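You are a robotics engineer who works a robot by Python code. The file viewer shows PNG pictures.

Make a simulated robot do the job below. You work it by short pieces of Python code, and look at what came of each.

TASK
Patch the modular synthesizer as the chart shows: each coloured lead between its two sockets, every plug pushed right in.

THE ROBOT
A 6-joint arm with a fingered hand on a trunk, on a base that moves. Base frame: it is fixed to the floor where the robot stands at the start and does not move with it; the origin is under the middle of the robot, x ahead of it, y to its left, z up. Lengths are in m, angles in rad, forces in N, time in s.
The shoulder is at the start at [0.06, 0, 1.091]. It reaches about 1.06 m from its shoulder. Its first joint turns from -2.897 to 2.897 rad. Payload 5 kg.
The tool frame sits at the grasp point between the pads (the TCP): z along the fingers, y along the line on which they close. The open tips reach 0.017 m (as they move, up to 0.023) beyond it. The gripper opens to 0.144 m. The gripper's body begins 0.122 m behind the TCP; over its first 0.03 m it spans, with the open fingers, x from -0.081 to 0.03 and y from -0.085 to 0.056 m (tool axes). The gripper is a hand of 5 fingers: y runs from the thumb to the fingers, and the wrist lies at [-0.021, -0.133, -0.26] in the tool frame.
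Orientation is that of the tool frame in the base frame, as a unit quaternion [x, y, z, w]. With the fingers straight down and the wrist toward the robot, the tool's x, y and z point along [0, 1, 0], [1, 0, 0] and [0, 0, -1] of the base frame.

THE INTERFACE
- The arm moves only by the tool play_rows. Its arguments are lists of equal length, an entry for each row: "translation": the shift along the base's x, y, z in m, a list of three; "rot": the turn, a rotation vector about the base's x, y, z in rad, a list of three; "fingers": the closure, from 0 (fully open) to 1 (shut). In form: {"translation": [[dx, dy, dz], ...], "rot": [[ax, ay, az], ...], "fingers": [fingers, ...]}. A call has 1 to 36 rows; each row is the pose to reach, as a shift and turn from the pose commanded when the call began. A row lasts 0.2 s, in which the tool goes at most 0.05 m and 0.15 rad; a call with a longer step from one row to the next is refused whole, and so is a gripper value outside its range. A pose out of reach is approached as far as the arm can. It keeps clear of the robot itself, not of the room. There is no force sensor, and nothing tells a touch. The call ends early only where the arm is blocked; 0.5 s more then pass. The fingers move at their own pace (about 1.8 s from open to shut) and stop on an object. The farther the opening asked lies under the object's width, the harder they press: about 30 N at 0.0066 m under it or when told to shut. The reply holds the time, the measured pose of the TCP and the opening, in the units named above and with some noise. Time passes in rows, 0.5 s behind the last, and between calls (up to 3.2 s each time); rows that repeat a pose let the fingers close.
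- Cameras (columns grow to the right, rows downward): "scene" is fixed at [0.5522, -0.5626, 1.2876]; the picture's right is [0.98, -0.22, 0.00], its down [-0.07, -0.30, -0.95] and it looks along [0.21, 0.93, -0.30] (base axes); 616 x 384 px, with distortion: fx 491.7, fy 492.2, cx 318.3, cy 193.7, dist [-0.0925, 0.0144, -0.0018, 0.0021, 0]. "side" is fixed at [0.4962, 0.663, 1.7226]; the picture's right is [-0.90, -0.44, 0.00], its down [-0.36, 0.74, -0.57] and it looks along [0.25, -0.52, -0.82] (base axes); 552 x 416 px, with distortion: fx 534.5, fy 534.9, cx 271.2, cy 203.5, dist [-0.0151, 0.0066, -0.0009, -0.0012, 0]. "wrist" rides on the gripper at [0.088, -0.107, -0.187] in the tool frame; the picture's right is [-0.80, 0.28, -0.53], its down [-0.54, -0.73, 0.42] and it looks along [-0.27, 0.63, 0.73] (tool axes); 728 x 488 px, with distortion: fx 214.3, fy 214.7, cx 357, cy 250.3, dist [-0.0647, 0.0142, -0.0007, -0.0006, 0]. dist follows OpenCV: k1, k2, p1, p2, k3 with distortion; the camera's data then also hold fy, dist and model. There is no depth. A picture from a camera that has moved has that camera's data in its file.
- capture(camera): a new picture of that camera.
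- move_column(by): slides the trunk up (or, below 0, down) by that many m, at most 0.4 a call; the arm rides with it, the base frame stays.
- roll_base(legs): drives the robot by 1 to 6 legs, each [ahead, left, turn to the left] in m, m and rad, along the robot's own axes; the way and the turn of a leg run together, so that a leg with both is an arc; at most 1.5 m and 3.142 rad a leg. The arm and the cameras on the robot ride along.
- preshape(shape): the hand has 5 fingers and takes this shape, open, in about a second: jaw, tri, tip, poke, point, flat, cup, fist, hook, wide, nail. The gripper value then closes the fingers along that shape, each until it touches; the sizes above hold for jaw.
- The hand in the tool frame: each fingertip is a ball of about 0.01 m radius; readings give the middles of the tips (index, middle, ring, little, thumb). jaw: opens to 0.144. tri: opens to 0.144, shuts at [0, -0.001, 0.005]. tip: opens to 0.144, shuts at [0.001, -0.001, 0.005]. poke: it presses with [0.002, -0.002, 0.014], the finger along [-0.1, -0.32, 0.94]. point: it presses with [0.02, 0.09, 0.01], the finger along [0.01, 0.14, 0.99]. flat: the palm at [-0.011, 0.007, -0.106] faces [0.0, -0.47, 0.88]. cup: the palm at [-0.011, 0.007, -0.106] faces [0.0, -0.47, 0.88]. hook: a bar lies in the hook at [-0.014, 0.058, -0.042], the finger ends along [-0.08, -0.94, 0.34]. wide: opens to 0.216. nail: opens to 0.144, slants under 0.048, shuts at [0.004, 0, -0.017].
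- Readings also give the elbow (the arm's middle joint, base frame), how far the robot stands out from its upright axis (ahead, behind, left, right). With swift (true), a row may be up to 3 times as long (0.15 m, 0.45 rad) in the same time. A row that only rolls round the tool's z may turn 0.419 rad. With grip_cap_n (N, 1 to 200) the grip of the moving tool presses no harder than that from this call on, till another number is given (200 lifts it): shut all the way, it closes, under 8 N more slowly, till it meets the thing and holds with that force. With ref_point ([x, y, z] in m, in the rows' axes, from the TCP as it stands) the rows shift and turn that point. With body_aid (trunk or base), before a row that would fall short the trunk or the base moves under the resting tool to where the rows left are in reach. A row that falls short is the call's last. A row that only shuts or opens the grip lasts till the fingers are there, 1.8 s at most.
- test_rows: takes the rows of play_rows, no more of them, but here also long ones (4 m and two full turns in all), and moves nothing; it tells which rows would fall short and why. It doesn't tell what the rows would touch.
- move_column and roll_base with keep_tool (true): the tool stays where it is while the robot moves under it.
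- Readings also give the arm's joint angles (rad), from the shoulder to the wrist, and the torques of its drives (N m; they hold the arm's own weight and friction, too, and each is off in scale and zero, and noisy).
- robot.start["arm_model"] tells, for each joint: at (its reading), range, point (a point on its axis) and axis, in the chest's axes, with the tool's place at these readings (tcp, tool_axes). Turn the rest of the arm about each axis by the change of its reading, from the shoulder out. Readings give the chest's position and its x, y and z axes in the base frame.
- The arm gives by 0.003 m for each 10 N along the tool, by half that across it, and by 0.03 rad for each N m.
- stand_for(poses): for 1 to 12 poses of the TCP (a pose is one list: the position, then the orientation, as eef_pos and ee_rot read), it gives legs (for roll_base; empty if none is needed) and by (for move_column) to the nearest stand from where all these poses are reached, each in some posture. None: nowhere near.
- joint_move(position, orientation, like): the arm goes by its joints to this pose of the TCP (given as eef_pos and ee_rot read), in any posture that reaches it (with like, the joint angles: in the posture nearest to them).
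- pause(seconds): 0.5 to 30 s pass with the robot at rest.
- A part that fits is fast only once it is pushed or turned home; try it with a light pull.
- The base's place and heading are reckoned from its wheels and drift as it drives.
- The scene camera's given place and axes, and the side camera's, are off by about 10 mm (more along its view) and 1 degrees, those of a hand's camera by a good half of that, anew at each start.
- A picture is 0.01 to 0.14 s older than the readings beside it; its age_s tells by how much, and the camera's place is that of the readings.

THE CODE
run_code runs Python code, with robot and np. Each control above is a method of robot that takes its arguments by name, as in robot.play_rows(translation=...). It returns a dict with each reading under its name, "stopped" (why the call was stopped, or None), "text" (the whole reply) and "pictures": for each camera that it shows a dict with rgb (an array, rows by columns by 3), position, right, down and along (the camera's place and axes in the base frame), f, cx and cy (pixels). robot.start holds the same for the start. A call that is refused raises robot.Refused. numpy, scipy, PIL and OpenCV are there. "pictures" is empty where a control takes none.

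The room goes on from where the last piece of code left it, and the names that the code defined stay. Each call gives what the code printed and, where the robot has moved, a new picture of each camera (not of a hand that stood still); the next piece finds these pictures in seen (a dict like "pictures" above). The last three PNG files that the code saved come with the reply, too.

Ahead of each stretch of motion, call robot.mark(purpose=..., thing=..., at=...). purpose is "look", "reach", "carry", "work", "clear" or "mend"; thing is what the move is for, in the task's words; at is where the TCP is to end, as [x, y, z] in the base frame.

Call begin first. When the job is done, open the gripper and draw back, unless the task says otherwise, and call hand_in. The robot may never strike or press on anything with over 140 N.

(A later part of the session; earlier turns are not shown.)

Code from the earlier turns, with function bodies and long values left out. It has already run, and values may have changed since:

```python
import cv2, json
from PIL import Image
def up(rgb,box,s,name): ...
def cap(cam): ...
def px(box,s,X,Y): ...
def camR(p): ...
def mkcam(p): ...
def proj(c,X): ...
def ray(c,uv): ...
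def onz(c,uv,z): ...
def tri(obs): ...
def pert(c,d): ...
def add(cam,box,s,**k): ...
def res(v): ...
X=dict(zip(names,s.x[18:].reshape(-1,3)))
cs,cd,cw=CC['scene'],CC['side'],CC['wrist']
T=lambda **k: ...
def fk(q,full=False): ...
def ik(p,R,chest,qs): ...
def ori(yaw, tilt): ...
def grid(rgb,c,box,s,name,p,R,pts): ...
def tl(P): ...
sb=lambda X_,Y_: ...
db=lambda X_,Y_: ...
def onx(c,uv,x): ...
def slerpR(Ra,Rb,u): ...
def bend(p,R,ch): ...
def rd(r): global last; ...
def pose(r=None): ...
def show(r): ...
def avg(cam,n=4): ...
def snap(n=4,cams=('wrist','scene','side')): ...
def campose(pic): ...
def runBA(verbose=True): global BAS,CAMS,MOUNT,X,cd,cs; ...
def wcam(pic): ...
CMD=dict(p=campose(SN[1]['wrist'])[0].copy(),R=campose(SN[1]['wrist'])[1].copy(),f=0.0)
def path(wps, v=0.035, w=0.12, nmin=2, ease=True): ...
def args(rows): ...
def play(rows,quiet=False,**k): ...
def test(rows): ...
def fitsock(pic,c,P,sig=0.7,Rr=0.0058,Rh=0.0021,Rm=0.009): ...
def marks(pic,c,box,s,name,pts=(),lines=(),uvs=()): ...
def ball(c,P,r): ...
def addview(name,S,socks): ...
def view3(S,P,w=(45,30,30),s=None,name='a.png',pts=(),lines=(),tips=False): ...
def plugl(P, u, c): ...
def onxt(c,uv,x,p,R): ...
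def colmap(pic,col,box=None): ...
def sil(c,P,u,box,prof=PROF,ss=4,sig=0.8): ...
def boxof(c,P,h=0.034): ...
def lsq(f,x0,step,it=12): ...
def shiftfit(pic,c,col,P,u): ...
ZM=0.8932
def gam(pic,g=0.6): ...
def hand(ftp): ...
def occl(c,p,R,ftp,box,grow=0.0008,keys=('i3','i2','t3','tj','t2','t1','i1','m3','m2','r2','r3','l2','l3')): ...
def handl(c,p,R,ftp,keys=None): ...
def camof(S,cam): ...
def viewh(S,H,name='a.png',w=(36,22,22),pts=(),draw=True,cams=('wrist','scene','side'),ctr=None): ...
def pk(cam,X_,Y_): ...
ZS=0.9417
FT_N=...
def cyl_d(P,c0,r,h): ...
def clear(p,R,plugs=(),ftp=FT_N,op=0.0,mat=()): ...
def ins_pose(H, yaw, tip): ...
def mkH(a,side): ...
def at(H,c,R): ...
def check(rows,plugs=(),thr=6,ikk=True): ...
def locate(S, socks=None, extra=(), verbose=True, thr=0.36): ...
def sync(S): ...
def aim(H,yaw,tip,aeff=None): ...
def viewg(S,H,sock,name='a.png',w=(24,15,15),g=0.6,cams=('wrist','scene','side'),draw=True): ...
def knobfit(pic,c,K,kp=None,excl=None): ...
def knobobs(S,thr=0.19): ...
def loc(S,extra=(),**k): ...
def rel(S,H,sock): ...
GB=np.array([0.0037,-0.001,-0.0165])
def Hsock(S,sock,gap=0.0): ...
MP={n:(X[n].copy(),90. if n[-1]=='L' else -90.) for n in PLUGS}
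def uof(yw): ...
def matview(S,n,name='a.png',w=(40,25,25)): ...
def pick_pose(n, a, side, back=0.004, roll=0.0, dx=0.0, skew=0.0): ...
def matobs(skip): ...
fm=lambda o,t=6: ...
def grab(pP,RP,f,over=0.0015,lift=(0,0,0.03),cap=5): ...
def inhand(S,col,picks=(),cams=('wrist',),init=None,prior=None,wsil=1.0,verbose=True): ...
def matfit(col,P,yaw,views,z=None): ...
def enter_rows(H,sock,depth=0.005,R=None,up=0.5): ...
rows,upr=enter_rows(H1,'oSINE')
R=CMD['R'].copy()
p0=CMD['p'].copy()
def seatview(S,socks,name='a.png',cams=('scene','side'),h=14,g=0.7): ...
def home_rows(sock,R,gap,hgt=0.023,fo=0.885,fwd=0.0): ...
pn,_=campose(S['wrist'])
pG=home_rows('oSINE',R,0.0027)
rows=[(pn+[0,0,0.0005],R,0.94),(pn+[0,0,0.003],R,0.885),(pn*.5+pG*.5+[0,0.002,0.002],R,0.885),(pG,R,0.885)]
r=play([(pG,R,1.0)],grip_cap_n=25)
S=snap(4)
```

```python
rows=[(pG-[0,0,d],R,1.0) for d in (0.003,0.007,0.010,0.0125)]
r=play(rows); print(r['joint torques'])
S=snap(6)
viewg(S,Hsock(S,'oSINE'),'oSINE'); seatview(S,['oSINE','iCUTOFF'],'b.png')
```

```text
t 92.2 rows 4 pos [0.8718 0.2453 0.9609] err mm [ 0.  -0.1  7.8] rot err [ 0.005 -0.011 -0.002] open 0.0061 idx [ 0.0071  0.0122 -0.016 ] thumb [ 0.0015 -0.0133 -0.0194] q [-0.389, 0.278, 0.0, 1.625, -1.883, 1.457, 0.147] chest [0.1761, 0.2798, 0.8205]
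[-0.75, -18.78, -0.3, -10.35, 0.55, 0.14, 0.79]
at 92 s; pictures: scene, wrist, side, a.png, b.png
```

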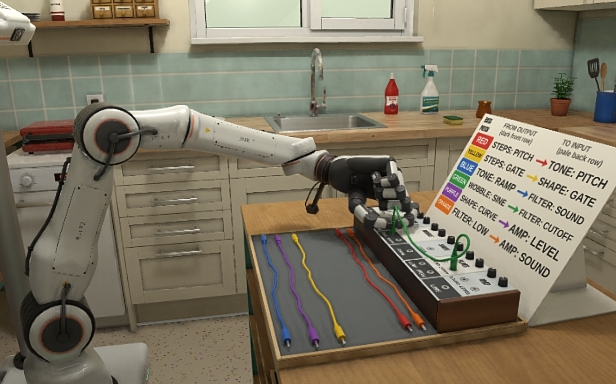

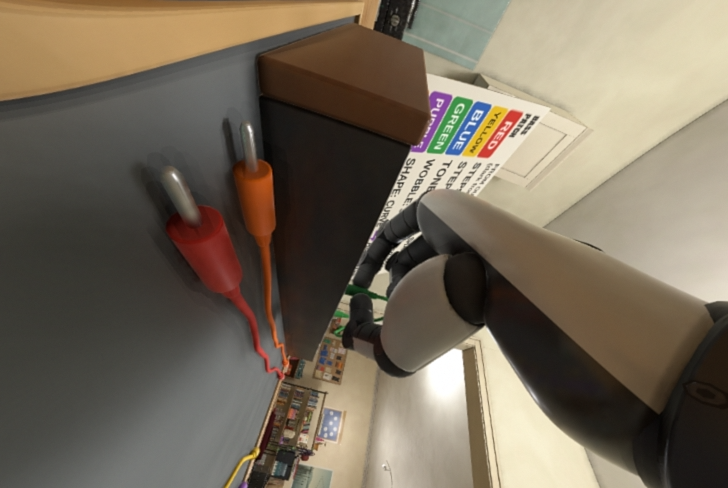

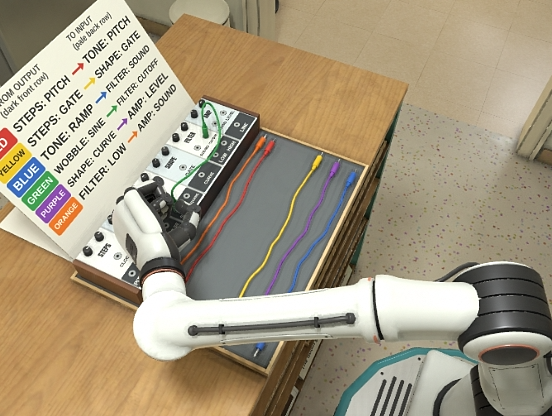

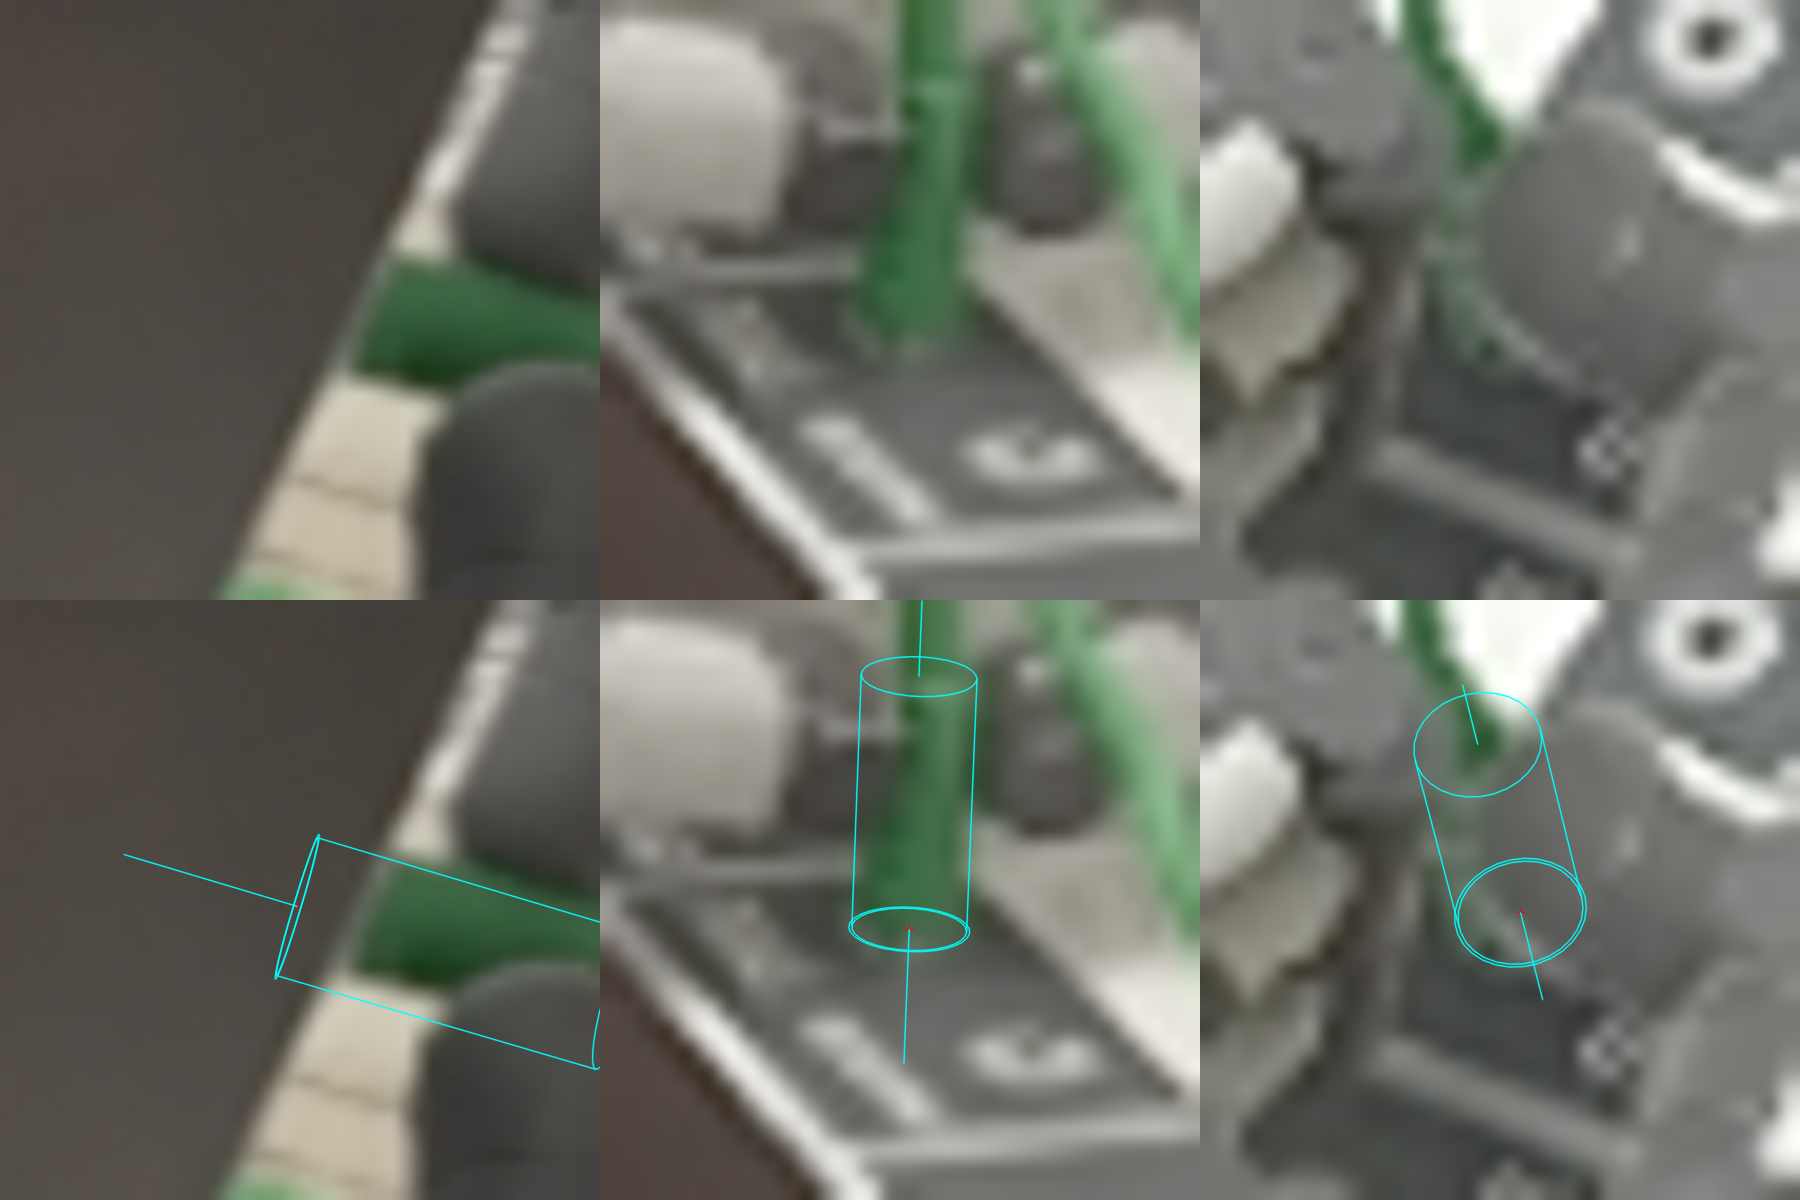

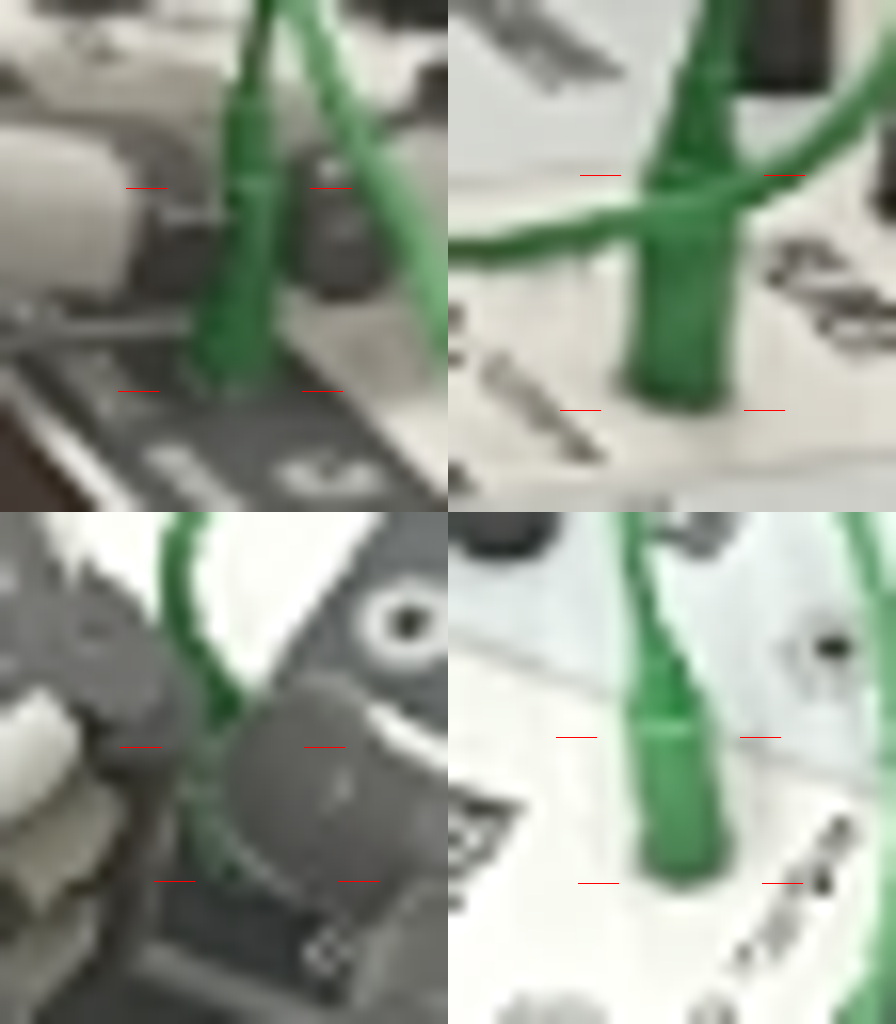

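```python
robot.mark(purpose='work',thing='light pull on green plug',at=(pG+[0,0,-0.001]).tolist())
rows=[(pG-[0,0,d],R,1.0) for d in (0.006,0.001,0.0)]
r=play(rows); print(r['joint torques'])
S=snap(6)
seatview(S,['oSINE','iCUTOFF'],'b.png')
```

```text
t 93.4 rows 3 pos [0.8728 0.2451 0.9648] err mm [ 1.  -0.3 -0.8] rot err [-0.002  0.002 -0.003] open 0.0054 idx [ 0.0071  0.0122 -0.016 ] thumb [ 0.0044 -0.013  -0.0184] q [-0.391, 0.274, 0.0, 1.616, -1.88, 1.464, 0.119] chest [0.1769, 0.2798, 0.8202]
[-0.55, -31.4, -0.69, -20.83, -5.11, -0.92, 0.12]
at 93 s; pictures: scene, wrist, side, b.png
```

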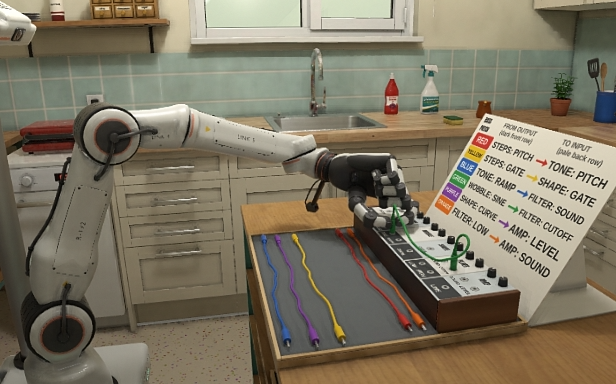

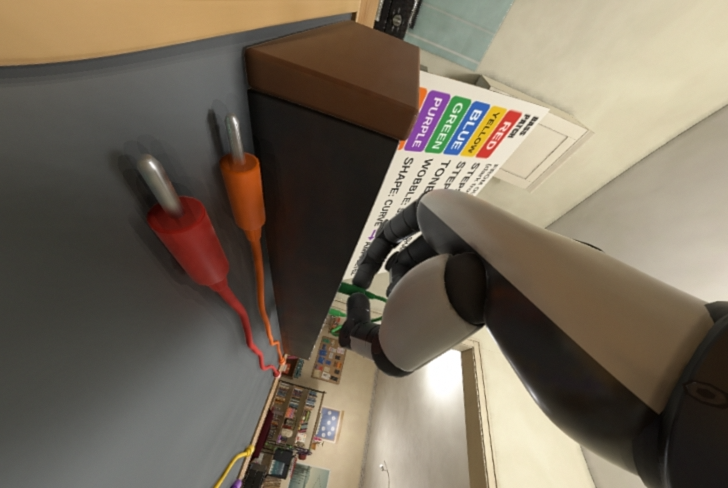

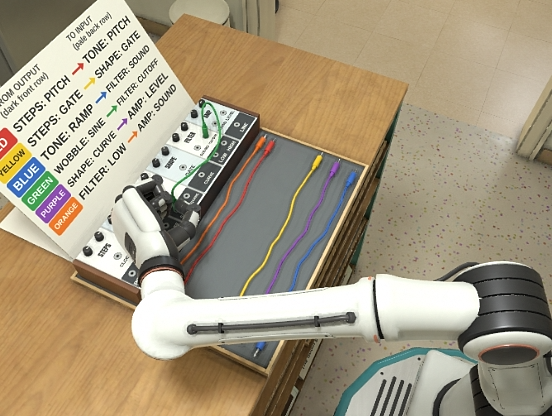

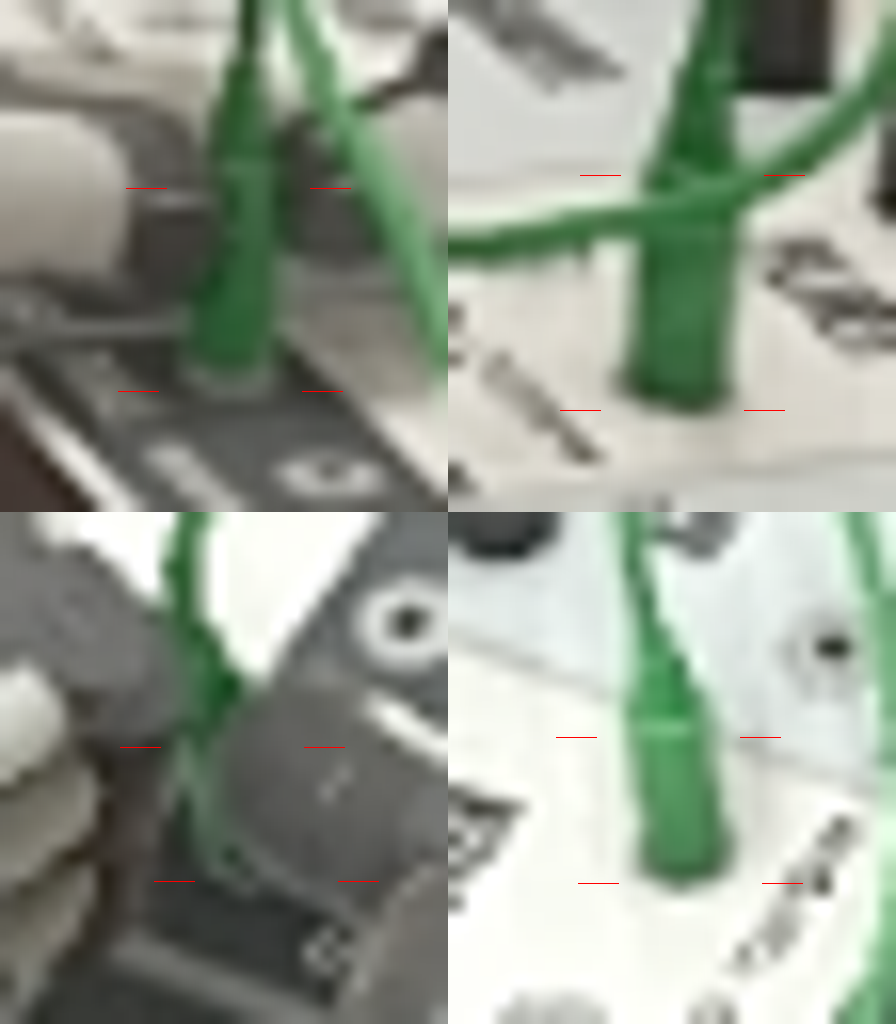

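```python
import itertools,time
def press_pose(sock,R,gap,hgt=0.023): return X[sock]+[0,0,gap+hgt]-R@GB
HN={+1:(np.array([0.004,-0.001,-0.0095]),np.array([np.cos(.25),0,np.sin(.25)])),-1:(np.array([0.0034,-0.001,-0.0095]),np.array([-np.cos(.25),0,np.sin(.25)]))}
TAB={}
rem=['iLEVEL','iASOUND','iFSOUND','oLOW','iGATE','oCURVE','iPITCH','oRAMP','oGATE','oPITCH']
allp=rem+['iCUTOFF','oSINE']
q0=np.array(last['joint angles']); t0=time.time()
def evalp(sock,side,yaw,aeff=20):
    p,R=aim(HN[side],yaw,X[sock]-[0,0,0.009],aeff)
    others=[n for n in allp if n!=sock]
    a=clear(p,R,others); b=clear(press_pose(sock,R,-0.002),R,others,op=0.006); c=clear(press_pose(sock,R,0.004),R,others,op=0.016)
    return {k:min((a[k],b[k],c[k])) for k in a},p,R
for sock in rem:
    print('==',sock)
    for side,yaws in ((1,range(-20,75,10)),(-1,range(-130,-85,10))):
        for yaw in yaws:
            o,p,R=evalp(sock,side,yaw); TAB[sock,side,yaw]=o
            print('  ',side,yaw,{k:(float(v[0]),v[1]) for k,v in o.items() if v[0]<4})
print(time.time()-t0)
```

```text
m2')}
   1 40 {'iFSOUND': (-5.7, 'i1'), 'oCURVE': (3.4, 'palmA'), 'iCUTOFF': (1.3, 'm2')}
   1 50 {'iFSOUND': (-10.8, 'i1'), 'oLOW': (0.9, 'palmA'), 'iCUTOFF': (-1.9, 'i2')}
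   1 60 {'iLEVEL': (2.9, 't3'), 'iFSOUND': (-11.3, 'i1'), 'oLOW': (-4.1, 'i1'), 'iCUTOFF': (-7.9, 'i2')}
   1 70 {'iLEVEL': (-1.3, 't3'), 'iFSOUND': (-4.5, 'i2'), 'oLOW': (-12.1, 'i1'), 'iCUTOFF': (-12.9, 'i2')}
   -1 -130 {'case': (-24.6, 'l3'), 'iFSOUND': (-12.1, 't2'), 'oLOW': (1.2, 't1'), 'iCUTOFF': (-1.6, 't3'), 'oSINE': (-0.1, 'wrist')}
   -1 -120 {'case': (-19.4, 'l3'), 'iLEVEL': (2.8, 'i3'), 'iFSOUND': (-8.8, 't2'), 'oLOW': (-8.3, 't1'), 'iCUTOFF': (-7.8, 't3')}
   -1 -110 {'case': (-18.1, 'r1'), 'iLEVEL': (-1.6, 'i3'), 'iFSOUND': (-6.0, 't2'), 'oLOW': (-9.7, 't1'), 'iCUTOFF': (-14.3, 't3')}
   -1 -100 {'case': (-18.1, 'r1'), 'iLEVEL': (-5.9, 'i3'), 'iFSOUND': (-2.6, 'tj'), 'oLOW': (-6.1, 't2'), 'iCUTOFF': (-13.3, 't3')}
   -1 -90 {'case': (-18.1, 'r1'), 'iLEVEL': (-10.8, 'i3'), 'iFSOUND': (1.6, 'tj'), 'oLOW': (-2.4, 't2'), 'iCUTOFF': (-9.0, 't3')}
== iFSOUND
   1 -20 {'case': (-20.8, 'cam'), 'knob': (-2.0, 'i2'), 'oLOW': (3.1, 't3'), 'oCURVE': (-10.6, 't2'), 'oRAMP': (-18.2, 'cam'), 'oGATE': (-19.9, 'cam')}
   1 -10 {'case': (-19.1, 'cam'), 'knob': (-2.3, 'i2'), 'oLOW': (-2.3, 't3'), 'oCURVE': (-11.3, 't2')}
   1 0 {'knob': (-1.1, 'i2'), 'oLOW': (-8.1, 't3'), 'oCURVE': (-1.4, 't2')}
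   1 10 {'knob': (0.2, 'i2'), 'oLOW': (-12.7, 't3'), 'oCURVE': (3.2, 't1')}
   1 20 {'knob': (0.8, 'i2'), 'oLOW': (-12.4, 't3')}
   1 30 {'knob': (3.6, 'i2'), 'oLOW': (-6.8, 't3')}
   1 40 {'oLOW': (-0.4, 't3'), 'iGATE': (2.9, 'i2')}
   1 50 {'iGATE': (-6.3, 'i2')}
   1 60 {'iGATE': (-13.0, 'i2'), 'iCUTOFF': (3.1, 't3')}
   1 70 {'iGATE': (-11.4, 'i2'), 'oCURVE': (0.5, 'i1'), 'iCUTOFF': (-1.2, 't3')}
   -1 -130 {'case': (-24.6, 'l3'), 'oLOW': (-11.6, 'm2'), 'iGATE': (-6.2, 't2'), 'oCURVE': (-4.8, 'r3'), 'oRAMP': (0.1, 'wrist'), 'oSINE': (-0.0, 'wrist')}
   -1 -120 {'case': (-19.0, 'l3'), 'oLOW': (-13.3, 'm2'), 'iGATE': (-11.5, 't2'), 'iCUTOFF': (2.9, 'i3')}
   -1 -110 {'case': (-18.2, 'r1'), 'oLOW': (-13.0, 'm2'), 'iGATE': (-13.8, 't2'), 'oCURVE': (0.3, 't1'), 'iCUTOFF': (-1.4, 'i3')}
   -1 -100 {'case': (-18.2, 'r1'), 'oLOW': (-12.2, 'm2'), 'iGATE': (-14.0, 'tj'), 'oCURVE': (-6.3, 't2'), 'iCUTOFF': (-5.7, 'i3')}
   -1 -90 {'case': (-18.2, 'r1'), 'oLOW': (-12.1, 'm3'), 'iGATE': (-5.8, 'tj'), 'oCURVE': (-11.6, 't2'), 'iCUTOFF': (-10.6, 'i3')}
== oLOW
   1 -20 {'case': (-16.2, 'cam'), 'iFSOUND': (-13.3, 'i2')}
   1 -10 {'iFSOUND': (-13.5, 'i2')}
   1 0 {'iFSOUND': (-8.9, 'i3'), 'iGATE': (-2.4, 'i1')}
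   1 10 {'iFSOUND': (-2.6, 'i3'), 'iGATE': (-8.8, 'i1')}
   1 20 {'iFSOUND': (3.3, 'i3'), 'iGATE': (-11.9, 'i1')}
   1 30 {'iGATE': (-7.7, 'i2')}
   1 40 {'iGATE': (-1.3, 'i2'), 'oCURVE': (2.9, 'i2')}
   1 50 {'oCURVE': (-6.2, 'i2')}
   1 60 {'oCURVE': (-12.9, 'i2')}
   1 70 {'oCURVE': (-11.4, 'i2')}
   -1 -130 {'case': (1.5, 'r2'), 'iGATE': (-2.6, 'tj'), 'oCURVE': (-6.3, 't2')}
   -1 -120 {'oCURVE': (-11.6, 't2')}
   -1 -110 {'oCURVE': (-13.8, 't2')}
   -1 -100 {'oCURVE': (-14.0, 'tj')}
   -1 -90 {'case': (3.7, 'm1'), 'oCURVE': (-5.8, 'tj')}
== iGATE
   1 -20 {'case': (-20.8, 'cam'), 'knob': (-0.6, 'i2'), 'oCURVE': (3.0, 't3'), 'oGATE': (-4.0, 'cam'), 'oPITCH': (-23.0, 'cam'), 'oSINE': (-4.7, 't1')}
   1 -10 {'case': (-19.1, 'cam'), 'knob': (-1.5, 'i2'), 'oCURVE': (-2.4, 't3'), 'oSINE': (-10.4, 't1')}
   1 0 {'knob': (-1.8, 'i2'), 'oCURVE': (-8.1, 't3'), 'oSINE': (-5.4, 't1')}
   1 10 {'knob': (-1.4, 'i2'), 'oCURVE': (-12.8, 't3')}
   1 20 {'knob': (0.4, 'i2'), 'oCURVE': (-12.3, 't3')}
   1 30 {'oCURVE': (-6.8, 't3'), 'oSINE': (-1.8, 'palmA')}
   1 40 {'oCURVE': (-0.3, 't3'), 'oSINE': (-6.6, 'palmA')}
   1 50 {'oLOW': (2.1, 'tj'), 'oSINE': (-7.9, 'palmA')}
   1 60 {'oLOW': (-3.9, 'tj'), 'oSINE': (-6.4, 'i1')}
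   1 70 {'oLOW': (-6.3, 't2'), 'oSINE': (1.5, 'i1')}
   -1 -130 {'case': (-24.6, 'l3'), 'oCURVE': (-11.7, 'm2'), 'oRAMP': (-7.6, 'wrist'), 'oGATE': (-5.0, 'wrist'), 'oSINE': (-8.1, 't1')}
   -1 -120 {'case': (-19.0, 'l3'), 'oCURVE': (-13.3, 'm2'), 'oSINE': (-10.6, 't1')}
   -1 -110 {'case': (-18.2, 'r1'), 'oLOW': (-2.9, 'i2'), 'oCURVE': (-13.0, 'm2'), 'oSINE': (-5.1, 't1')}
   -1 -100 {'case': (-18.2, 'r1'), 'iFSOUND': (2.9, 'i2'), 'oLOW': (-7.6, 'i1'), 'oCURVE': (-12.2, 'm2')}
   -1 -90 {'case': (-18.2, 'r1'), 'iFSOUND': (-1.7, 'i2'), 'oLOW': (-8.2, 'm1'), 'oCURVE': (-12.0, 'm3')}
== oCURVE
   1 -20 {'case': (-16.2, 'cam'), 'iGATE': (-13.3, 'i2'), 'oSINE': (0.1, 't1')}
   1 -10 {'iGATE': (-13.5, 'i2')}
   1 0 {'iGATE': (-8.9, 'i3')}
   1 10 {'iGATE': (-2.5, 'i3'), 'oSINE': (1.5, 'palmA')}
   1 20 {'iGATE': (3.3, 'i3'), 'oSINE': (-3.8, 'palmA')}
   1 30 {'oSINE': (-7.9, 'i1')}
   1 40 {'oSINE': (-8.2, 'i1')}
   1 50 {'oSINE': (-4.1, 'i1')}
   1 60 {'oSINE': (-0.5, 'i1')}
   1 70 {'oSINE': (3.9, 'i1')}
   -1 -130 {'case': (1.6, 'r2'), 'oSINE': (-3.1, 't2')}
   -1 -120 {'oSINE': (2.1, 't2')}
   -1 -110 {}
   -1 -100 {'oLOW': (3.0, 'i2')}
   -1 -90 {'case': (3.8, 'm1'), 'oLOW': (-1.6, 'i2')}
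== iPITCH
   1 -20 {'knob': (-0.7, 'i2'), 'oRAMP': (-8.5, 't3'), 'oGATE': (-10.5, 't2'), 'oPITCH': (-4.7, 't1')}
   1 -10 {'knob': (-1.6, 'i2'), 'oRAMP': (-12.1, 't3'), 'oGATE': (-11.3, 't2'), 'oPITCH': (-10.4, 't1')}
   1 0 {'knob': (-2.0, 'i2'), 'oRAMP': (-11.8, 't3'), 'oGATE': (-1.4, 't2'), 'oPITCH': (-5.4, 't1')}
   1 10 {'knob': (-1.5, 'i2'), 'oRAMP': (-5.5, 't2'), 'oGATE': (3.2, 't1')}
   1 20 {'knob': (0.3, 'i2'), 'oRAMP': (0.5, 't2')}
   1 30 {'oPITCH': (-1.8, 'palmA')}
   1 40 {'oPITCH': (-6.5, 'palmA')}
   1 50 {'oPITCH': (-7.9, 'palmA'), 'oSINE': (2.3, 'tj')}
   1 60 {'oPITCH': (-6.5, 'i1'), 'oSINE': (-3.8, 'tj')}
   1 70 {'oGATE': (0.5, 'i1'), 'oPITCH': (1.5, 'i1'), 'oSINE': (-6.3, 't2')}
   -1 -130 {'case': (-24.6, 'l3'), 'oRAMP': (-11.3, 'm2'), 'oGATE': (-4.7, 'r3'), 'oPITCH': (-8.1, 't1')}
   -1 -120 {'case': (-18.3, 'l3'), 'oRAMP': (-12.0, 'm3'), 'oPITCH': (-10.6, 't1')}
   -1 -110 {'case': (-18.1, 'r1'), 'oRAMP': (-11.1, 'm3'), 'oGATE': (0.3, 't1'), 'oPITCH': (-5.1, 't1'), 'oSINE': (-2.7, 'i2')}
   -1 -100 {'case': (-18.1, 'r1'), 'oRAMP': (-4.1, 'm3'), 'oGATE': (-6.3, 't2'), 'oSINE': (-7.5, 'i1')}
   -1 -90 {'case': (-18.1, 'r1'), 'oRAMP': (3.4, 'm3'), 'oGATE': (-11.5, 't2'), 'oSINE': (-8.1, 'm1')}
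== oRAMP
   1 -20 {'iPITCH': (-6.3, 'i2')}
   1 -10 {'iPITCH': (0.7, 'i3')}
   1 0 {'oGATE': (3.6, 'm3')}
   1 10 {'oGATE': (3.2, 'm3')}
   1 20 {'oGATE': (2.7, 'm2')}
   1 30 {'oGATE': (1.7, 'm2'), 'oPITCH': (2.6, 'i1')}
   1 40 {'oGATE': (1.3, 'm2'), 'oPITCH': (-5.5, 'i1')}
   1 50 {'oGATE': (-1.7, 'i2'), 'oPITCH': (-10.6, 'i1')}
   1 60 {'oGATE': (-7.7, 'i2'), 'oPITCH': (-11.4, 'i1')}
   1 70 {'oGATE': (-12.8, 'i2'), 'oPITCH': (-4.7, 'i2')}
   -1 -130 {'case': (2.0, 'r2'), 'oGATE': (-1.6, 't3'), 'oPITCH': (-12.1, 't2')}
   -1 -120 {'oGATE': (-7.7, 't3'), 'oPITCH': (-8.8, 't2')}
   -1 -110 {'oGATE': (-14.1, 't3'), 'oPITCH': (-6.2, 't2')}
   -1 -100 {'oGATE': (-13.2, 't3'), 'oPITCH': (-2.7, 'tj')}
   -1 -90 {'case': (3.9, 'm1'), 'oGATE': (-9.1, 't3'), 'oPITCH': (1.4, 'tj')}
== oGATE
   1 -20 {}
   1 -10 {}
   1 0 {'oPITCH': (2.4, 'm2')}
   1 10 {'oPITCH': (1.5, 'm2')}
   1 20 {'oPITCH': (1.2, 'm2')}
   1 30 {'oPITCH': (1.1, 'm2')}
   1 40 {'oPITCH': (1.0, 'm2')}
   1 50 {'oPITCH': (-1.1, 'i3')}
   1 60 {'oPITCH': (-6.6, 'i3')}
   1 70 {'oRAMP': (1.3, 't3'), 'oPITCH': (-12.3, 'i3')}
   -1 -130 {'case': (2.3, 'r2'), 'oPITCH': (-3.2, 't3')}
   -1 -120 {'oPITCH': (-8.7, 't3')}
   -1 -110 {'oRAMP': (0.9, 'i3'), 'oPITCH': (-13.9, 't3')}
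   -1 -100 {'oRAMP': (-4.1, 'i3'), 'oPITCH': (-14.8, 't3')}
   -1 -90 {'oRAMP': (-10.0, 'i2'), 'oPITCH': (-9.9, 't3')}
== oPITCH
   1 -20 {}
   1 -10 {}
   1 0 {}
   1 10 {}
   1 20 {}
   1 30 {}
   1 40 {}
   1 50 {}
   1 60 {'oGATE': (3.1, 't3')}
   1 70 {'oGATE': (-1.1, 't3')}
   -1 -130 {'case': (3.6, 'r2')}
   -1 -120 {'oGATE': (3.0, 'i3')}
   -1 -110 {'oGATE': (-1.3, 'i3')}
   -1 -100 {'oGATE': (-5.7, 'i3')}
   -1 -90 {'oGATE': (-10.6, 'i3')}
2.4737753868103027
at 93 s; pictures: none, as the robot has not moved
```

```python
for sock in rem:
    for side,yaws in ((1,range(-10,60,5)),(-1,range(-120,-95,5))):
        for yaw in yaws:
            if (sock,side,yaw) not in TAB: TAB[sock,side,yaw]=evalp(sock,side,yaw)[0]
def best(sock,side,present):
    b=(-99,None,None)
    for yaw in (range(-10,60,5) if side>0 else range(-120,-95,5)):
        o=TAB[sock,side,yaw]; v=min((float(o[k][0])-(2 if k=='knob' else 0),k) for k in ['knob','case','chart','mat']+list(present))
        if v[0]>b[0]: b=(round(v[0],1),yaw,v[1])
    return b
LE=dict(blue=('iFSOUND','oRAMP'),purple=('iLEVEL','oCURVE'),yellow=('iGATE','oGATE'),red=('iPITCH','oPITCH'),orange=('iASOUND','oLOW'))
res=[]
for perm in itertools.permutations(LE):
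    pres=['iCUTOFF','oSINE']; det=[]
    for c in perm:
        i,o=LE[c]; opts=[]
        for seq in (((i,1),(o,-1)),((o,-1),(i,1))):
            b1=best(*seq[0],pres); b2=best(*seq[1],pres+[seq[0][0]]); opts.append((min(b1[0],b2[0]),[(seq[0][0],)+b1,(seq[1][0],)+b2]))
        det+=max(opts,key=lambda t:t[0])[1]; pres+=[i,o]
    res.append((sum(min(d[1]-2,0) for d in det),perm,det))
res.sort(key=lambda t:-t[0])
for r_ in res[:10]: print(round(r_[0],1),r_[1],[d for d in r_[2] if d[1]<2.5])
print(res[0][2])
for r_ in res:
    if r_[1]==('blue','purple','yellow','red','orange'): print(r_)
for sock in ('iLEVEL','iASOUND'):
    for yaw in range(0,60,5): print(sock,yaw,{k:(float(v[0]),v[1]) for k,v in TAB[sock,1,yaw].items() if v[0]<4})
```

```text
-7.7 ('blue', 'yellow', 'red', 'orange', 'purple') [('iGATE', 0.4, 25, 'knob'), ('iASOUND', 1.4, 30, 'knob'), ('iLEVEL', -3.5, 0, 'knob')]
-7.7 ('blue', 'yellow', 'orange', 'purple', 'red') [('iGATE', 0.4, 25, 'knob'), ('iASOUND', 1.4, 30, 'knob'), ('iLEVEL', -3.5, 0, 'knob')]
-7.7 ('blue', 'yellow', 'orange', 'red', 'purple') [('iGATE', 0.4, 25, 'knob'), ('iASOUND', 1.4, 30, 'knob'), ('iLEVEL', -3.5, 0, 'knob')]
-7.7 ('blue', 'orange', 'yellow', 'purple', 'red') [('iASOUND', 1.4, 30, 'knob'), ('iGATE', 0.4, 25, 'knob'), ('iLEVEL', -3.5, 0, 'knob')]
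-7.7 ('blue', 'orange', 'yellow', 'red', 'purple') [('iASOUND', 1.4, 30, 'knob'), ('iGATE', 0.4, 25, 'knob'), ('iLEVEL', -3.5, 0, 'knob')]
-7.7 ('orange', 'blue', 'yellow', 'purple', 'red') [('iASOUND', 1.4, 30, 'knob'), ('iGATE', 0.4, 25, 'knob'), ('iLEVEL', -3.5, 0, 'knob')]
-7.7 ('orange', 'blue', 'yellow', 'red', 'purple') [('iASOUND', 1.4, 30, 'knob'), ('iGATE', 0.4, 25, 'knob'), ('iLEVEL', -3.5, 0, 'knob')]
-10.8 ('orange', 'purple', 'blue', 'yellow', 'red') [('iASOUND', 1.4, 30, 'knob'), ('iLEVEL', -1.9, 20, 'oLOW'), ('iGATE', -4.3, 35, 'oSINE')]
-12.4 ('blue', 'orange', 'purple', 'yellow', 'red') [('iASOUND', 1.4, 30, 'knob'), ('iLEVEL', -3.5, 0, 'knob'), ('iGATE', -4.3, 35, 'oSINE')]
-12.4 ('orange', 'blue', 'purple', 'yellow', 'red') [('iASOUND', 1.4, 30, 'knob'), ('iLEVEL', -3.5, 0, 'knob'), ('iGATE', -4.3, 35, 'oSINE')]
[('iFSOUND', 8.0, 45, 'knob'), ('oRAMP', 5.8, -100, 'case'), ('iGATE', 0.4, 25, 'knob'), ('oGATE', 5.2, -120, 'case'), ('iPITCH', 8.7, 40, 'knob'), ('oPITCH', 3.0, -120, 'oGATE'), ('iASOUND', 1.4, 30, 'knob'), ('oLOW', 5.6, -100, 'case'), ('iLEVEL', -3.5, 0, 'knob'), ('oCURVE', 5.6, -105, 'case')]
(-25.099999999999998, ('blue', 'purple', 'yellow', 'red', 'orange'), [('iFSOUND', 8.0, 45, 'knob'), ('oRAMP', 5.8, -100, 'case'), ('iLEVEL', -2.6, 35, 'iCUTOFF'), ('oCURVE', 5.7, -100, 'case'), ('iGATE', -4.3, 35, 'oSINE'), ('oGATE', 5.2, -120, 'case'), ('iPITCH', 8.7, 40, 'knob'), ('oPITCH', 3.0, -120, 'oGATE'), ('iASOUND', 1.4, 30, 'knob'), ('oLOW', -11.6, -120, 'oCURVE')])
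iLEVEL 0 {'knob': (-1.5, 'i2'), 'iASOUND': (2.4, 'm2'), 'iFSOUND': (-1.0, 'palmA'), 'oLOW': (1.3, 't1')}
iLEVEL 5 {'knob': (-0.1, 'i2'), 'iASOUND': (1.8, 'm2'), 'iFSOUND': (-3.8, 'palmA')}
iLEVEL 10 {'knob': (-0.2, 'i2'), 'iASOUND': (1.6, 'm2'), 'iFSOUND': (-6.3, 'palmA')}
iLEVEL 15 {'knob': (-0.2, 'i2'), 'iASOUND': (1.6, 'm2'), 'iFSOUND': (-8.4, 'palmA'), 'oLOW': (2.4, 'palmA')}
iLEVEL 20 {'knob': (0.2, 'i2'), 'iASOUND': (1.3, 'm2'), 'iFSOUND': (-10.5, 'palmA'), 'oLOW': (-1.9, 'palmA')}
iLEVEL 25 {'knob': (1.5, 'i2'), 'iASOUND': (1.1, 'm2'), 'iFSOUND': (-9.2, 'palmA'), 'oLOW': (-2.9, 'palmA')}
iLEVEL 30 {'knob': (3.3, 'i2'), 'iASOUND': (1.1, 'm2'), 'iFSOUND': (-4.8, 'i1'), 'oLOW': (-6.7, 'palmA'), 'iCUTOFF': (2.2, 'i1')}
iLEVEL 35 {'iASOUND': (1.1, 'm2'), 'iFSOUND': (-0.6, 'i1'), 'oLOW': (-6.5, 'palmA'), 'iCUTOFF': (-2.6, 'i1')}
iLEVEL 40 {'iASOUND': (1.1, 'm2'), 'oLOW': (-10.1, 'palmA'), 'iCUTOFF': (-5.9, 'i1')}
iLEVEL 45 {'iASOUND': (1.2, 'i3'), 'oLOW': (-9.1, 'palmA'), 'iCUTOFF': (-9.3, 'i1')}
iLEVEL 50 {'iASOUND': (-1.3, 'i3'), 'oLOW': (-3.2, 'palmA'), 'iCUTOFF': (-11.1, 'i1')}
iLEVEL 55 {'iASOUND': (-4.1, 'i3'), 'oLOW': (3.6, 'i1'), 'iCUTOFF': (-11.7, 'i1')}
iASOUND 0 {'knob': (-1.4, 'i2'), 'oLOW': (-8.3, 't1'), 'iGATE': (-2.1, 'palmA'), 'iCUTOFF': (3.6, 'm3')}
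iASOUND 5 {'knob': (0.2, 'i2'), 'oLOW': (-4.0, 't1'), 'iGATE': (-2.0, 'palmA'), 'iCUTOFF': (3.2, 'm3')}
iASOUND 10 {'knob': (0.0, 'i2'), 'oLOW': (1.8, 't1'), 'iGATE': (-2.9, 'palmA'), 'oCURVE': (1.3, 'palmA'), 'iCUTOFF': (3.3, 'm3')}
iASOUND 15 {'knob': (0.4, 'i2'), 'iGATE': (-1.3, 'palmA'), 'oCURVE': (1.0, 'palmA'), 'iCUTOFF': (3.4, 'm2')}
iASOUND 20 {'knob': (0.6, 'i2'), 'iGATE': (-2.5, 'palmA'), 'oCURVE': (-0.0, 'palmA'), 'iCUTOFF': (2.8, 'm2')}
iASOUND 25 {'knob': (1.7, 'i2'), 'iGATE': (-0.4, 'palmA'), 'oCURVE': (1.9, 'palmA'), 'iCUTOFF': (2.5, 'm2')}
iASOUND 30 {'knob': (3.4, 'i2'), 'iFSOUND': (2.4, 'i1'), 'oCURVE': (1.7, 'palmA'), 'iCUTOFF': (1.8, 'm2')}
iASOUND 35 {'iFSOUND': (-2.5, 'i1'), 'oCURVE': (3.9, 'palmA'), 'iCUTOFF': (1.4, 'm2')}
iASOUND 40 {'iFSOUND': (-5.7, 'i1'), 'oCURVE': (3.4, 'palmA'), 'iCUTOFF': (1.3, 'm2')}
iASOUND 45 {'iFSOUND': (-9.0, 'i1'), 'oLOW': (2.5, 'palmA'), 'iCUTOFF': (1.3, 'm2')}
iASOUND 50 {'iFSOUND': (-10.8, 'i1'), 'oLOW': (0.9, 'palmA'), 'iCUTOFF': (-1.9, 'i2')}
iASOUND 55 {'iFSOUND': (-11.8, 'i1'), 'oLOW': (1.1, 'i1'), 'iCUTOFF': (-5.0, 'i2')}
at 93 s; pictures: none, as the robot has not moved
```

```python
def mkHN(side,back=0.0065,a=0.25):
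    u=np.array([side*np.cos(a),0,np.sin(a)]); return (np.array([0.0037+0.0003*side,-0.001,-0.0095])+u*(back-0.002),u)
HN={s:mkHN(s) for s in(1,-1)}
def evalp(sock,side,yaw,aeff=20,ap=27):
    p,R=aim(HN[side],yaw,X[sock]-[0,0,0.009],aeff); R2=ori(yaw,(ap-90)*side)
    others=[n for n in allp if n!=sock]
    a=clear(p,R,others); b=clear(press_pose(sock,R2,-0.002),R2,others,op=0.006); c=clear(p+[0,0,0.002],R,others,op=0.016)
    return {k:min((a[k],b[k],c[k])) for k in a},p,R
TAB={}
for sock in rem:
    for side,yaws in ((1,range(-10,60,5)),(-1,range(-120,-95,5))):
        for yaw in yaws: TAB[sock,side,yaw]=evalp(sock,side,yaw)[0]
def search(top=10,show=()):
    res=[]
    for perm in itertools.permutations(LE):
        pres=['iCUTOFF','oSINE']; det=[]
        for c in perm:
            i,o=LE[c]; opts=[]
            for seq in (((i,1),(o,-1)),((o,-1),(i,1))):
                b1=best(*seq[0],pres); b2=best(*seq[1],pres+[seq[0][0]]); opts.append((min(b1[0],b2[0]),[(seq[0][0],)+b1,(seq[1][0],)+b2]))
            det+=max(opts,key=lambda t:t[0])[1]; pres+=[i,o]
        res.append((sum(min(d[1]-4,0) for d in det),perm,det))
    res.sort(key=lambda t:-t[0])
    for r_ in res[:top]: print(round(r_[0],1),r_[1],[d for d in r_[2] if d[1]<4])
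    for r_ in res:
        if r_[1] in show: print(r_)
search(14,[('blue','purple','yellow','red','orange'),('blue','yellow','purple','red','orange'),('blue','yellow','red','orange','purple')])
for n,side in (('yellowL',1),('yellowR',-1),('blueL',1),('blueR',-1)):
    for roll in (0,-5,5):
        p,R=pick_pose(n,14,side,back=0.0065,roll=roll)
        print(n,roll,fm(clear(p,R,op=0.018,mat=matobs(n)),8))
for yaw in range(-10,60,5): print('oLOW',yaw,{k:(float(v[0]),v[1]) for k,v in TAB['oLOW',1,yaw].items() if v[0]<4})
```

```text
-6.7 ('orange', 'blue', 'yellow', 'purple', 'red') [('iGATE', 2.7, 30, 'oSINE'), ('iLEVEL', -1.3, 5, 'knob'), ('oPITCH', 3.9, -120, 'oGATE')]
-6.7 ('orange', 'blue', 'yellow', 'red', 'purple') [('iGATE', 2.7, 30, 'oSINE'), ('oPITCH', 3.9, -120, 'oGATE'), ('iLEVEL', -1.3, 5, 'knob')]
-7.9 ('blue', 'yellow', 'red', 'orange', 'purple') [('iGATE', 2.7, 30, 'oSINE'), ('oPITCH', 3.9, -120, 'oGATE'), ('iASOUND', 2.8, 30, 'iFSOUND'), ('iLEVEL', -1.3, 5, 'knob')]
-7.9 ('blue', 'yellow', 'orange', 'purple', 'red') [('iGATE', 2.7, 30, 'oSINE'), ('iASOUND', 2.8, 30, 'iFSOUND'), ('iLEVEL', -1.3, 5, 'knob'), ('oPITCH', 3.9, -120, 'oGATE')]
-7.9 ('blue', 'yellow', 'orange', 'red', 'purple') [('iGATE', 2.7, 30, 'oSINE'), ('iASOUND', 2.8, 30, 'iFSOUND'), ('oPITCH', 3.9, -120, 'oGATE'), ('iLEVEL', -1.3, 5, 'knob')]
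-7.9 ('blue', 'orange', 'yellow', 'purple', 'red') [('iASOUND', 2.8, 30, 'iFSOUND'), ('iGATE', 2.7, 30, 'oSINE'), ('iLEVEL', -1.3, 5, 'knob'), ('oPITCH', 3.9, -120, 'oGATE')]
-7.9 ('blue', 'orange', 'yellow', 'red', 'purple') [('iASOUND', 2.8, 30, 'iFSOUND'), ('iGATE', 2.7, 30, 'oSINE'), ('oPITCH', 3.9, -120, 'oGATE'), ('iLEVEL', -1.3, 5, 'knob')]
-9.9 ('orange', 'purple', 'blue', 'yellow', 'red') [('iLEVEL', 0.8, 25, 'knob'), ('iGATE', -2.6, 40, 'oSINE'), ('oPITCH', 3.9, -120, 'oGATE')]
-12.0 ('orange', 'blue', 'purple', 'yellow', 'red') [('iLEVEL', -1.3, 5, 'knob'), ('iGATE', -2.6, 40, 'oSINE'), ('oPITCH', 3.9, -120, 'oGATE')]
-13.2 ('blue', 'orange', 'purple', 'yellow', 'red') [('iASOUND', 2.8, 30, 'iFSOUND'), ('iLEVEL', -1.3, 5, 'knob'), ('iGATE', -2.6, 40, 'oSINE'), ('oPITCH', 3.9, -120, 'oGATE')]
-18.8 ('orange', 'blue', 'red', 'yellow', 'purple') [('iGATE', 2.7, 30, 'oSINE'), ('oGATE', -8.2, -120, 'oPITCH'), ('iLEVEL', -1.3, 5, 'knob')]
-19.2 ('yellow', 'blue', 'red', 'orange', 'purple') [('iGATE', 2.7, 30, 'oSINE'), ('oRAMP', -7.3, -120, 'oGATE'), ('oPITCH', 3.9, -120, 'oGATE'), ('iASOUND', 2.8, 30, 'iFSOUND'), ('iLEVEL', -1.3, 5, 'knob')]
-19.2 ('yellow', 'blue', 'orange', 'purple', 'red') [('iGATE', 2.7, 30, 'oSINE'), ('oRAMP', -7.3, -120, 'oGATE'), ('iASOUND', 2.8, 30, 'iFSOUND'), ('iLEVEL', -1.3, 5, 'knob'), ('oPITCH', 3.9, -120, 'oGATE')]
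-19.2 ('yellow', 'blue', 'orange', 'red', 'purple') [('iGATE', 2.7, 30, 'oSINE'), ('oRAMP', -7.3, -120, 'oGATE'), ('iASOUND', 2.8, 30, 'iFSOUND'), ('oPITCH', 3.9, -120, 'oGATE'), ('iLEVEL', -1.3, 5, 'knob')]
(-7.9, ('blue', 'yellow', 'red', 'orange', 'purple'), [('iFSOUND', 8.7, 45, 'knob'), ('oRAMP', 9.9, -105, 'case'), ('iGATE', 2.7, 30, 'oSINE'), ('oGATE', 6.4, -120, 'oRAMP'), ('iPITCH', 9.0, 40, 'knob'), ('oPITCH', 3.9, -120, 'oGATE'), ('iASOUND', 2.8, 30, 'iFSOUND'), ('oLOW', 9.7, -105, 'case'), ('iLEVEL', -1.3, 5, 'knob'), ('oCURVE', 9.1, -110, 'oSINE')])
(-22.400000000000002, ('blue', 'yellow', 'purple', 'red', 'orange'), [('iFSOUND', 8.7, 45, 'knob'), ('oRAMP', 9.9, -105, 'case'), ('iGATE', 2.7, 30, 'oSINE'), ('oGATE', 6.4, -120, 'oRAMP'), ('iLEVEL', -0.9, 30, 'iFSOUND'), ('oCURVE', 9.8, -105, 'case'), ('iPITCH', 9.0, 40, 'knob'), ('oPITCH', 3.9, -120, 'oGATE'), ('iASOUND', 2.8, 30, 'iFSOUND'), ('oLOW', -10.9, -120, 'oCURVE')])
(-27.7, ('blue', 'purple', 'yellow', 'red', 'orange'), [('iFSOUND', 8.7, 45, 'knob'), ('oRAMP', 9.9, -105, 'case'), ('iLEVEL', -0.9, 30, 'iFSOUND'), ('oCURVE', 9.8, -105, 'case'), ('iGATE', -2.6, 40, 'oSINE'), ('oGATE', 6.4, -120, 'oRAMP'), ('iPITCH', 9.0, 40, 'knob'), ('oPITCH', 3.9, -120, 'oGATE'), ('iASOUND', 2.8, 30, 'iFSOUND'), ('oLOW', -10.9, -120, 'oCURVE')])
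yellowL 0 {'mat': (1.3, 'i3'), 'purpleL': (-6.0, 't3'), 'blueL': (2.1, 'tj')}
yellowL -5 {'mat': (0.2, 'i3'), 'purpleL': (-2.3, 't3'), 'blueL': (7.3, 'tj')}
yellowL 5 {'mat': (0.0, 't3'), 'purpleL': (-8.2, 't3'), 'blueL': (-1.7, 'tj')}
yellowR 0 {'mat': (1.2, 'i3'), 'purpleR': (-5.5, 't3'), 'blueR': (7.8, 'tj')}
yellowR -5 {'mat': (0.0, 'i3'), 'purpleR': (-1.9, 't3')}
yellowR 5 {'mat': (0.4, 't3'), 'purpleR': (-7.8, 't3'), 'blueR': (4.7, 'tj')}
blueL 0 {'mat': (1.3, 'i3'), 'purpleL': (-7.4, 'i3')}
blueL -5 {'mat': (0.2, 'i3'), 'yellowL': (7.3, 'i2'), 'purpleL': (-9.1, 'i3')}
blueL 5 {'mat': (0.0, 't3'), 'purpleL': (-4.7, 'i3')}
blueR 0 {'mat': (1.2, 'i3'), 'purpleR': (-4.0, 'i3')}
blueR -5 {'mat': (0.0, 'i3'), 'purpleR': (-5.9, 'i3')}
blueR 5 {'mat': (0.4, 't3'), 'purpleR': (-0.8, 'i3')}
oLOW -10 {'iFSOUND': (-13.5, 'i2')}
oLOW -5 {'iFSOUND': (-11.2, 'i2'), 'iGATE': (2.9, 'i1')}
oLOW 0 {'iFSOUND': (-7.9, 'i2'), 'iGATE': (-1.5, 'i1')}
oLOW 5 {'iFSOUND': (-4.5, 'i2'), 'iGATE': (-4.5, 'i1')}
oLOW 10 {'iFSOUND': (-1.2, 'i2'), 'iGATE': (-8.5, 'i1')}
oLOW 15 {'iFSOUND': (2.1, 'i3'), 'iGATE': (-10.1, 'i1')}
oLOW 20 {'iGATE': (-11.0, 'i1')}
oLOW 25 {'iGATE': (-10.3, 'i1')}
oLOW 30 {'iGATE': (-6.7, 'i2')}
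oLOW 35 {'iGATE': (-3.5, 'i2')}
oLOW 40 {'iGATE': (0.5, 'i2'), 'oCURVE': (3.3, 'i2')}
oLOW 45 {'oCURVE': (-1.4, 'i2')}
oLOW 50 {'oCURVE': (-5.8, 'i2')}
oLOW 55 {'oCURVE': (-8.8, 'i2')}
at 93 s; pictures: none, as the robot has not moved
```

```python
for n,col in (('blueL','blue'),('purpleL','purple'),('blueR','blue'),('purpleR','purple'),('yellowL','yellow'),('yellowR','yellow')):
    P,yw=MP[n]; o=matfit(col,P,yw,[(S['scene'],cs),(S['side'],cd)] if n[-1]=='R' else [(S['scene'],cs)]); print(n,P,o)
def plugd(P,c0,u):
    s=(P-c0)@u; rr=np.linalg.norm(P-c0-s[:,None]*u,axis=1); out=[]
    for s0,s1,r_ in ((-.013,.013,.0055),(.013,.027,.0018),(-.018,-.013,.004),(-.06,-.018,.002)):
        q=np.stack([rr-r_,np.maximum(s0-s,s-s1)],1); out.append(np.linalg.norm(np.maximum(q,0),axis=1)+np.minimum(q.max(1),0))
    return np.min(out,0)
def clearm(p,R,op,skip):
    f=np.array(FT_N,float).copy(); f[0,1]+=op/2; f[4,1]-=op/2; out={}
    H_=hand(f); Ps=[];rs=[];nm=[]
    for k,(a,b,r_) in H_.items():
        for t in np.linspace(0,1,11): Ps.append(p+R@(a*(1-t)+b*t)); rs.append(r_); nm.append(k)
    P=np.array(Ps); rs=np.array(rs)
    def put(n,d):
        d=d-rs; i=np.argmin(d); out[n]=(round(float(d[i])*1e3,1),nm[i])
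    for n,c0,u in matobs(skip): put(n,plugd(P,c0,u))
    put('mat',P[:,2]-ZM)
    q=np.stack([np.abs(P[:,0]-0.9075)-0.066,np.abs(P[:,1]-0.211)-0.2185,P[:,2]-ZS],1); put('case',np.linalg.norm(np.maximum(q,0),axis=1)+np.minimum(q.max(1),0))
    return out
for back in (-0.002,0.002,0.006):
    for skew in (-30,-20,0,15,25,35):
        p,R_=pick_pose('blueL',14,1,back=back,roll=4,skew=skew,dx=-0.001)
        op=2*(0.0055/np.cos(np.radians(skew))+0.00475*abs(np.tan(np.radians(skew))))+0.005
        print(back,skew,round(op,4),fm(clearm(p,R_,op,'blueL'),6), fm(clearm(p,R_,0.004,'blueL'),6).get('purpleL'))
up(S['scene']['rgb'],(240,215,320,275),14,'a.png'); up(S['side']['rgb'],(290,130,390,210),12,'b.png')
```

```text
blueL [0.6349 0.3971 0.8987] (array([0.6345, 0.3897, 0.8987]), 86.34307831676574, 0.09870304108302831)
purpleL [0.6638 0.3878 0.8987] (array([0.6632, 0.3848, 0.8987]), 89.05941925947339, 0.07082908439379057)
blueR [0.6257 0.0286 0.8987] (array([0.6255, 0.0296, 0.8987]), -90.16712491005775, 0.06114939369006258)
purpleR [0.6641 0.0184 0.8987] (array([0.6636, 0.0206, 0.8987]), -90.2601705955893, 0.05745029636319383)
yellowL [0.7002 0.3871 0.8987] (array([0.7006, 0.3864, 0.8987]), 90.09987066712523, 0.14167755465358575)
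yellowR [0.701  0.0199 0.8987] (array([0.7014, 0.02  , 0.8987]), -90.50221846047401, 0.09270906669561123)
-0.002 -30 0.0232 {'purpleL': (-4.4, 'i3'), 'mat': (0.1, 't3')} (-1.7, 'i3')
-0.002 -20 0.0202 {'purpleL': (-4.7, 'i3'), 'mat': (0.2, 't3')} (-2.3, 'i3')
-0.002 0 0.016 {'purpleL': (-4.6, 'i3'), 'mat': (0.4, 't3')} (-2.8, 'i3')
-0.002 15 0.0189 {'purpleL': (-2.1, 'i3'), 'mat': (0.3, 't3')} (-0.3, 'i3')
-0.002 25 0.0216 {'purpleL': (-0.6, 'i3'), 'mat': (0.2, 't3')} (2.1, 'i3')
-0.002 35 0.0251 {'purpleL': (0.1, 'i3'), 'mat': (0.1, 't3')} (3.4, 'i3')
0.002 -30 0.0232 {'purpleL': (-4.4, 'i3'), 'mat': (0.1, 't3')} (-1.7, 'i3')
0.002 -20 0.0202 {'purpleL': (-4.7, 'i3'), 'mat': (0.2, 't3')} (-2.3, 'i3')
0.002 0 0.016 {'purpleL': (-4.6, 'i3'), 'mat': (0.4, 't3')} (-2.8, 'i3')
0.002 15 0.0189 {'purpleL': (-4.3, 'i3'), 'mat': (0.3, 't3')} (-2.0, 'i3')
0.002 25 0.0216 {'purpleL': (-1.8, 'i3'), 'mat': (0.2, 't3')} (0.3, 'i3')
0.002 35 0.0251 {'purpleL': (-0.0, 'i3'), 'mat': (0.1, 't3')} (3.2, 'i3')
0.006 -30 0.0232 {'purpleL': (-4.4, 'i3'), 'mat': (0.1, 't3')} (-1.7, 'i3')
0.006 -20 0.0202 {'purpleL': (-4.7, 'i3'), 'mat': (0.2, 't3')} (-2.3, 'i3')
0.006 0 0.016 {'purpleL': (-4.6, 'i3'), 'mat': (0.4, 't3')} (-2.8, 'i3')
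0.006 15 0.0189 {'purpleL': (-4.6, 'i3'), 'mat': (0.3, 't3')} (-2.3, 'i3')
0.006 25 0.0216 {'purpleL': (-3.8, 'i3'), 'mat': (0.2, 't3')} (-1.2, 'i3')
0.006 35 0.0251 {'purpleL': (-1.2, 'i3'), 'mat': (0.1, 't3')} (1.4, 'i3')
at 93 s; pictures: a.png, b.png
```

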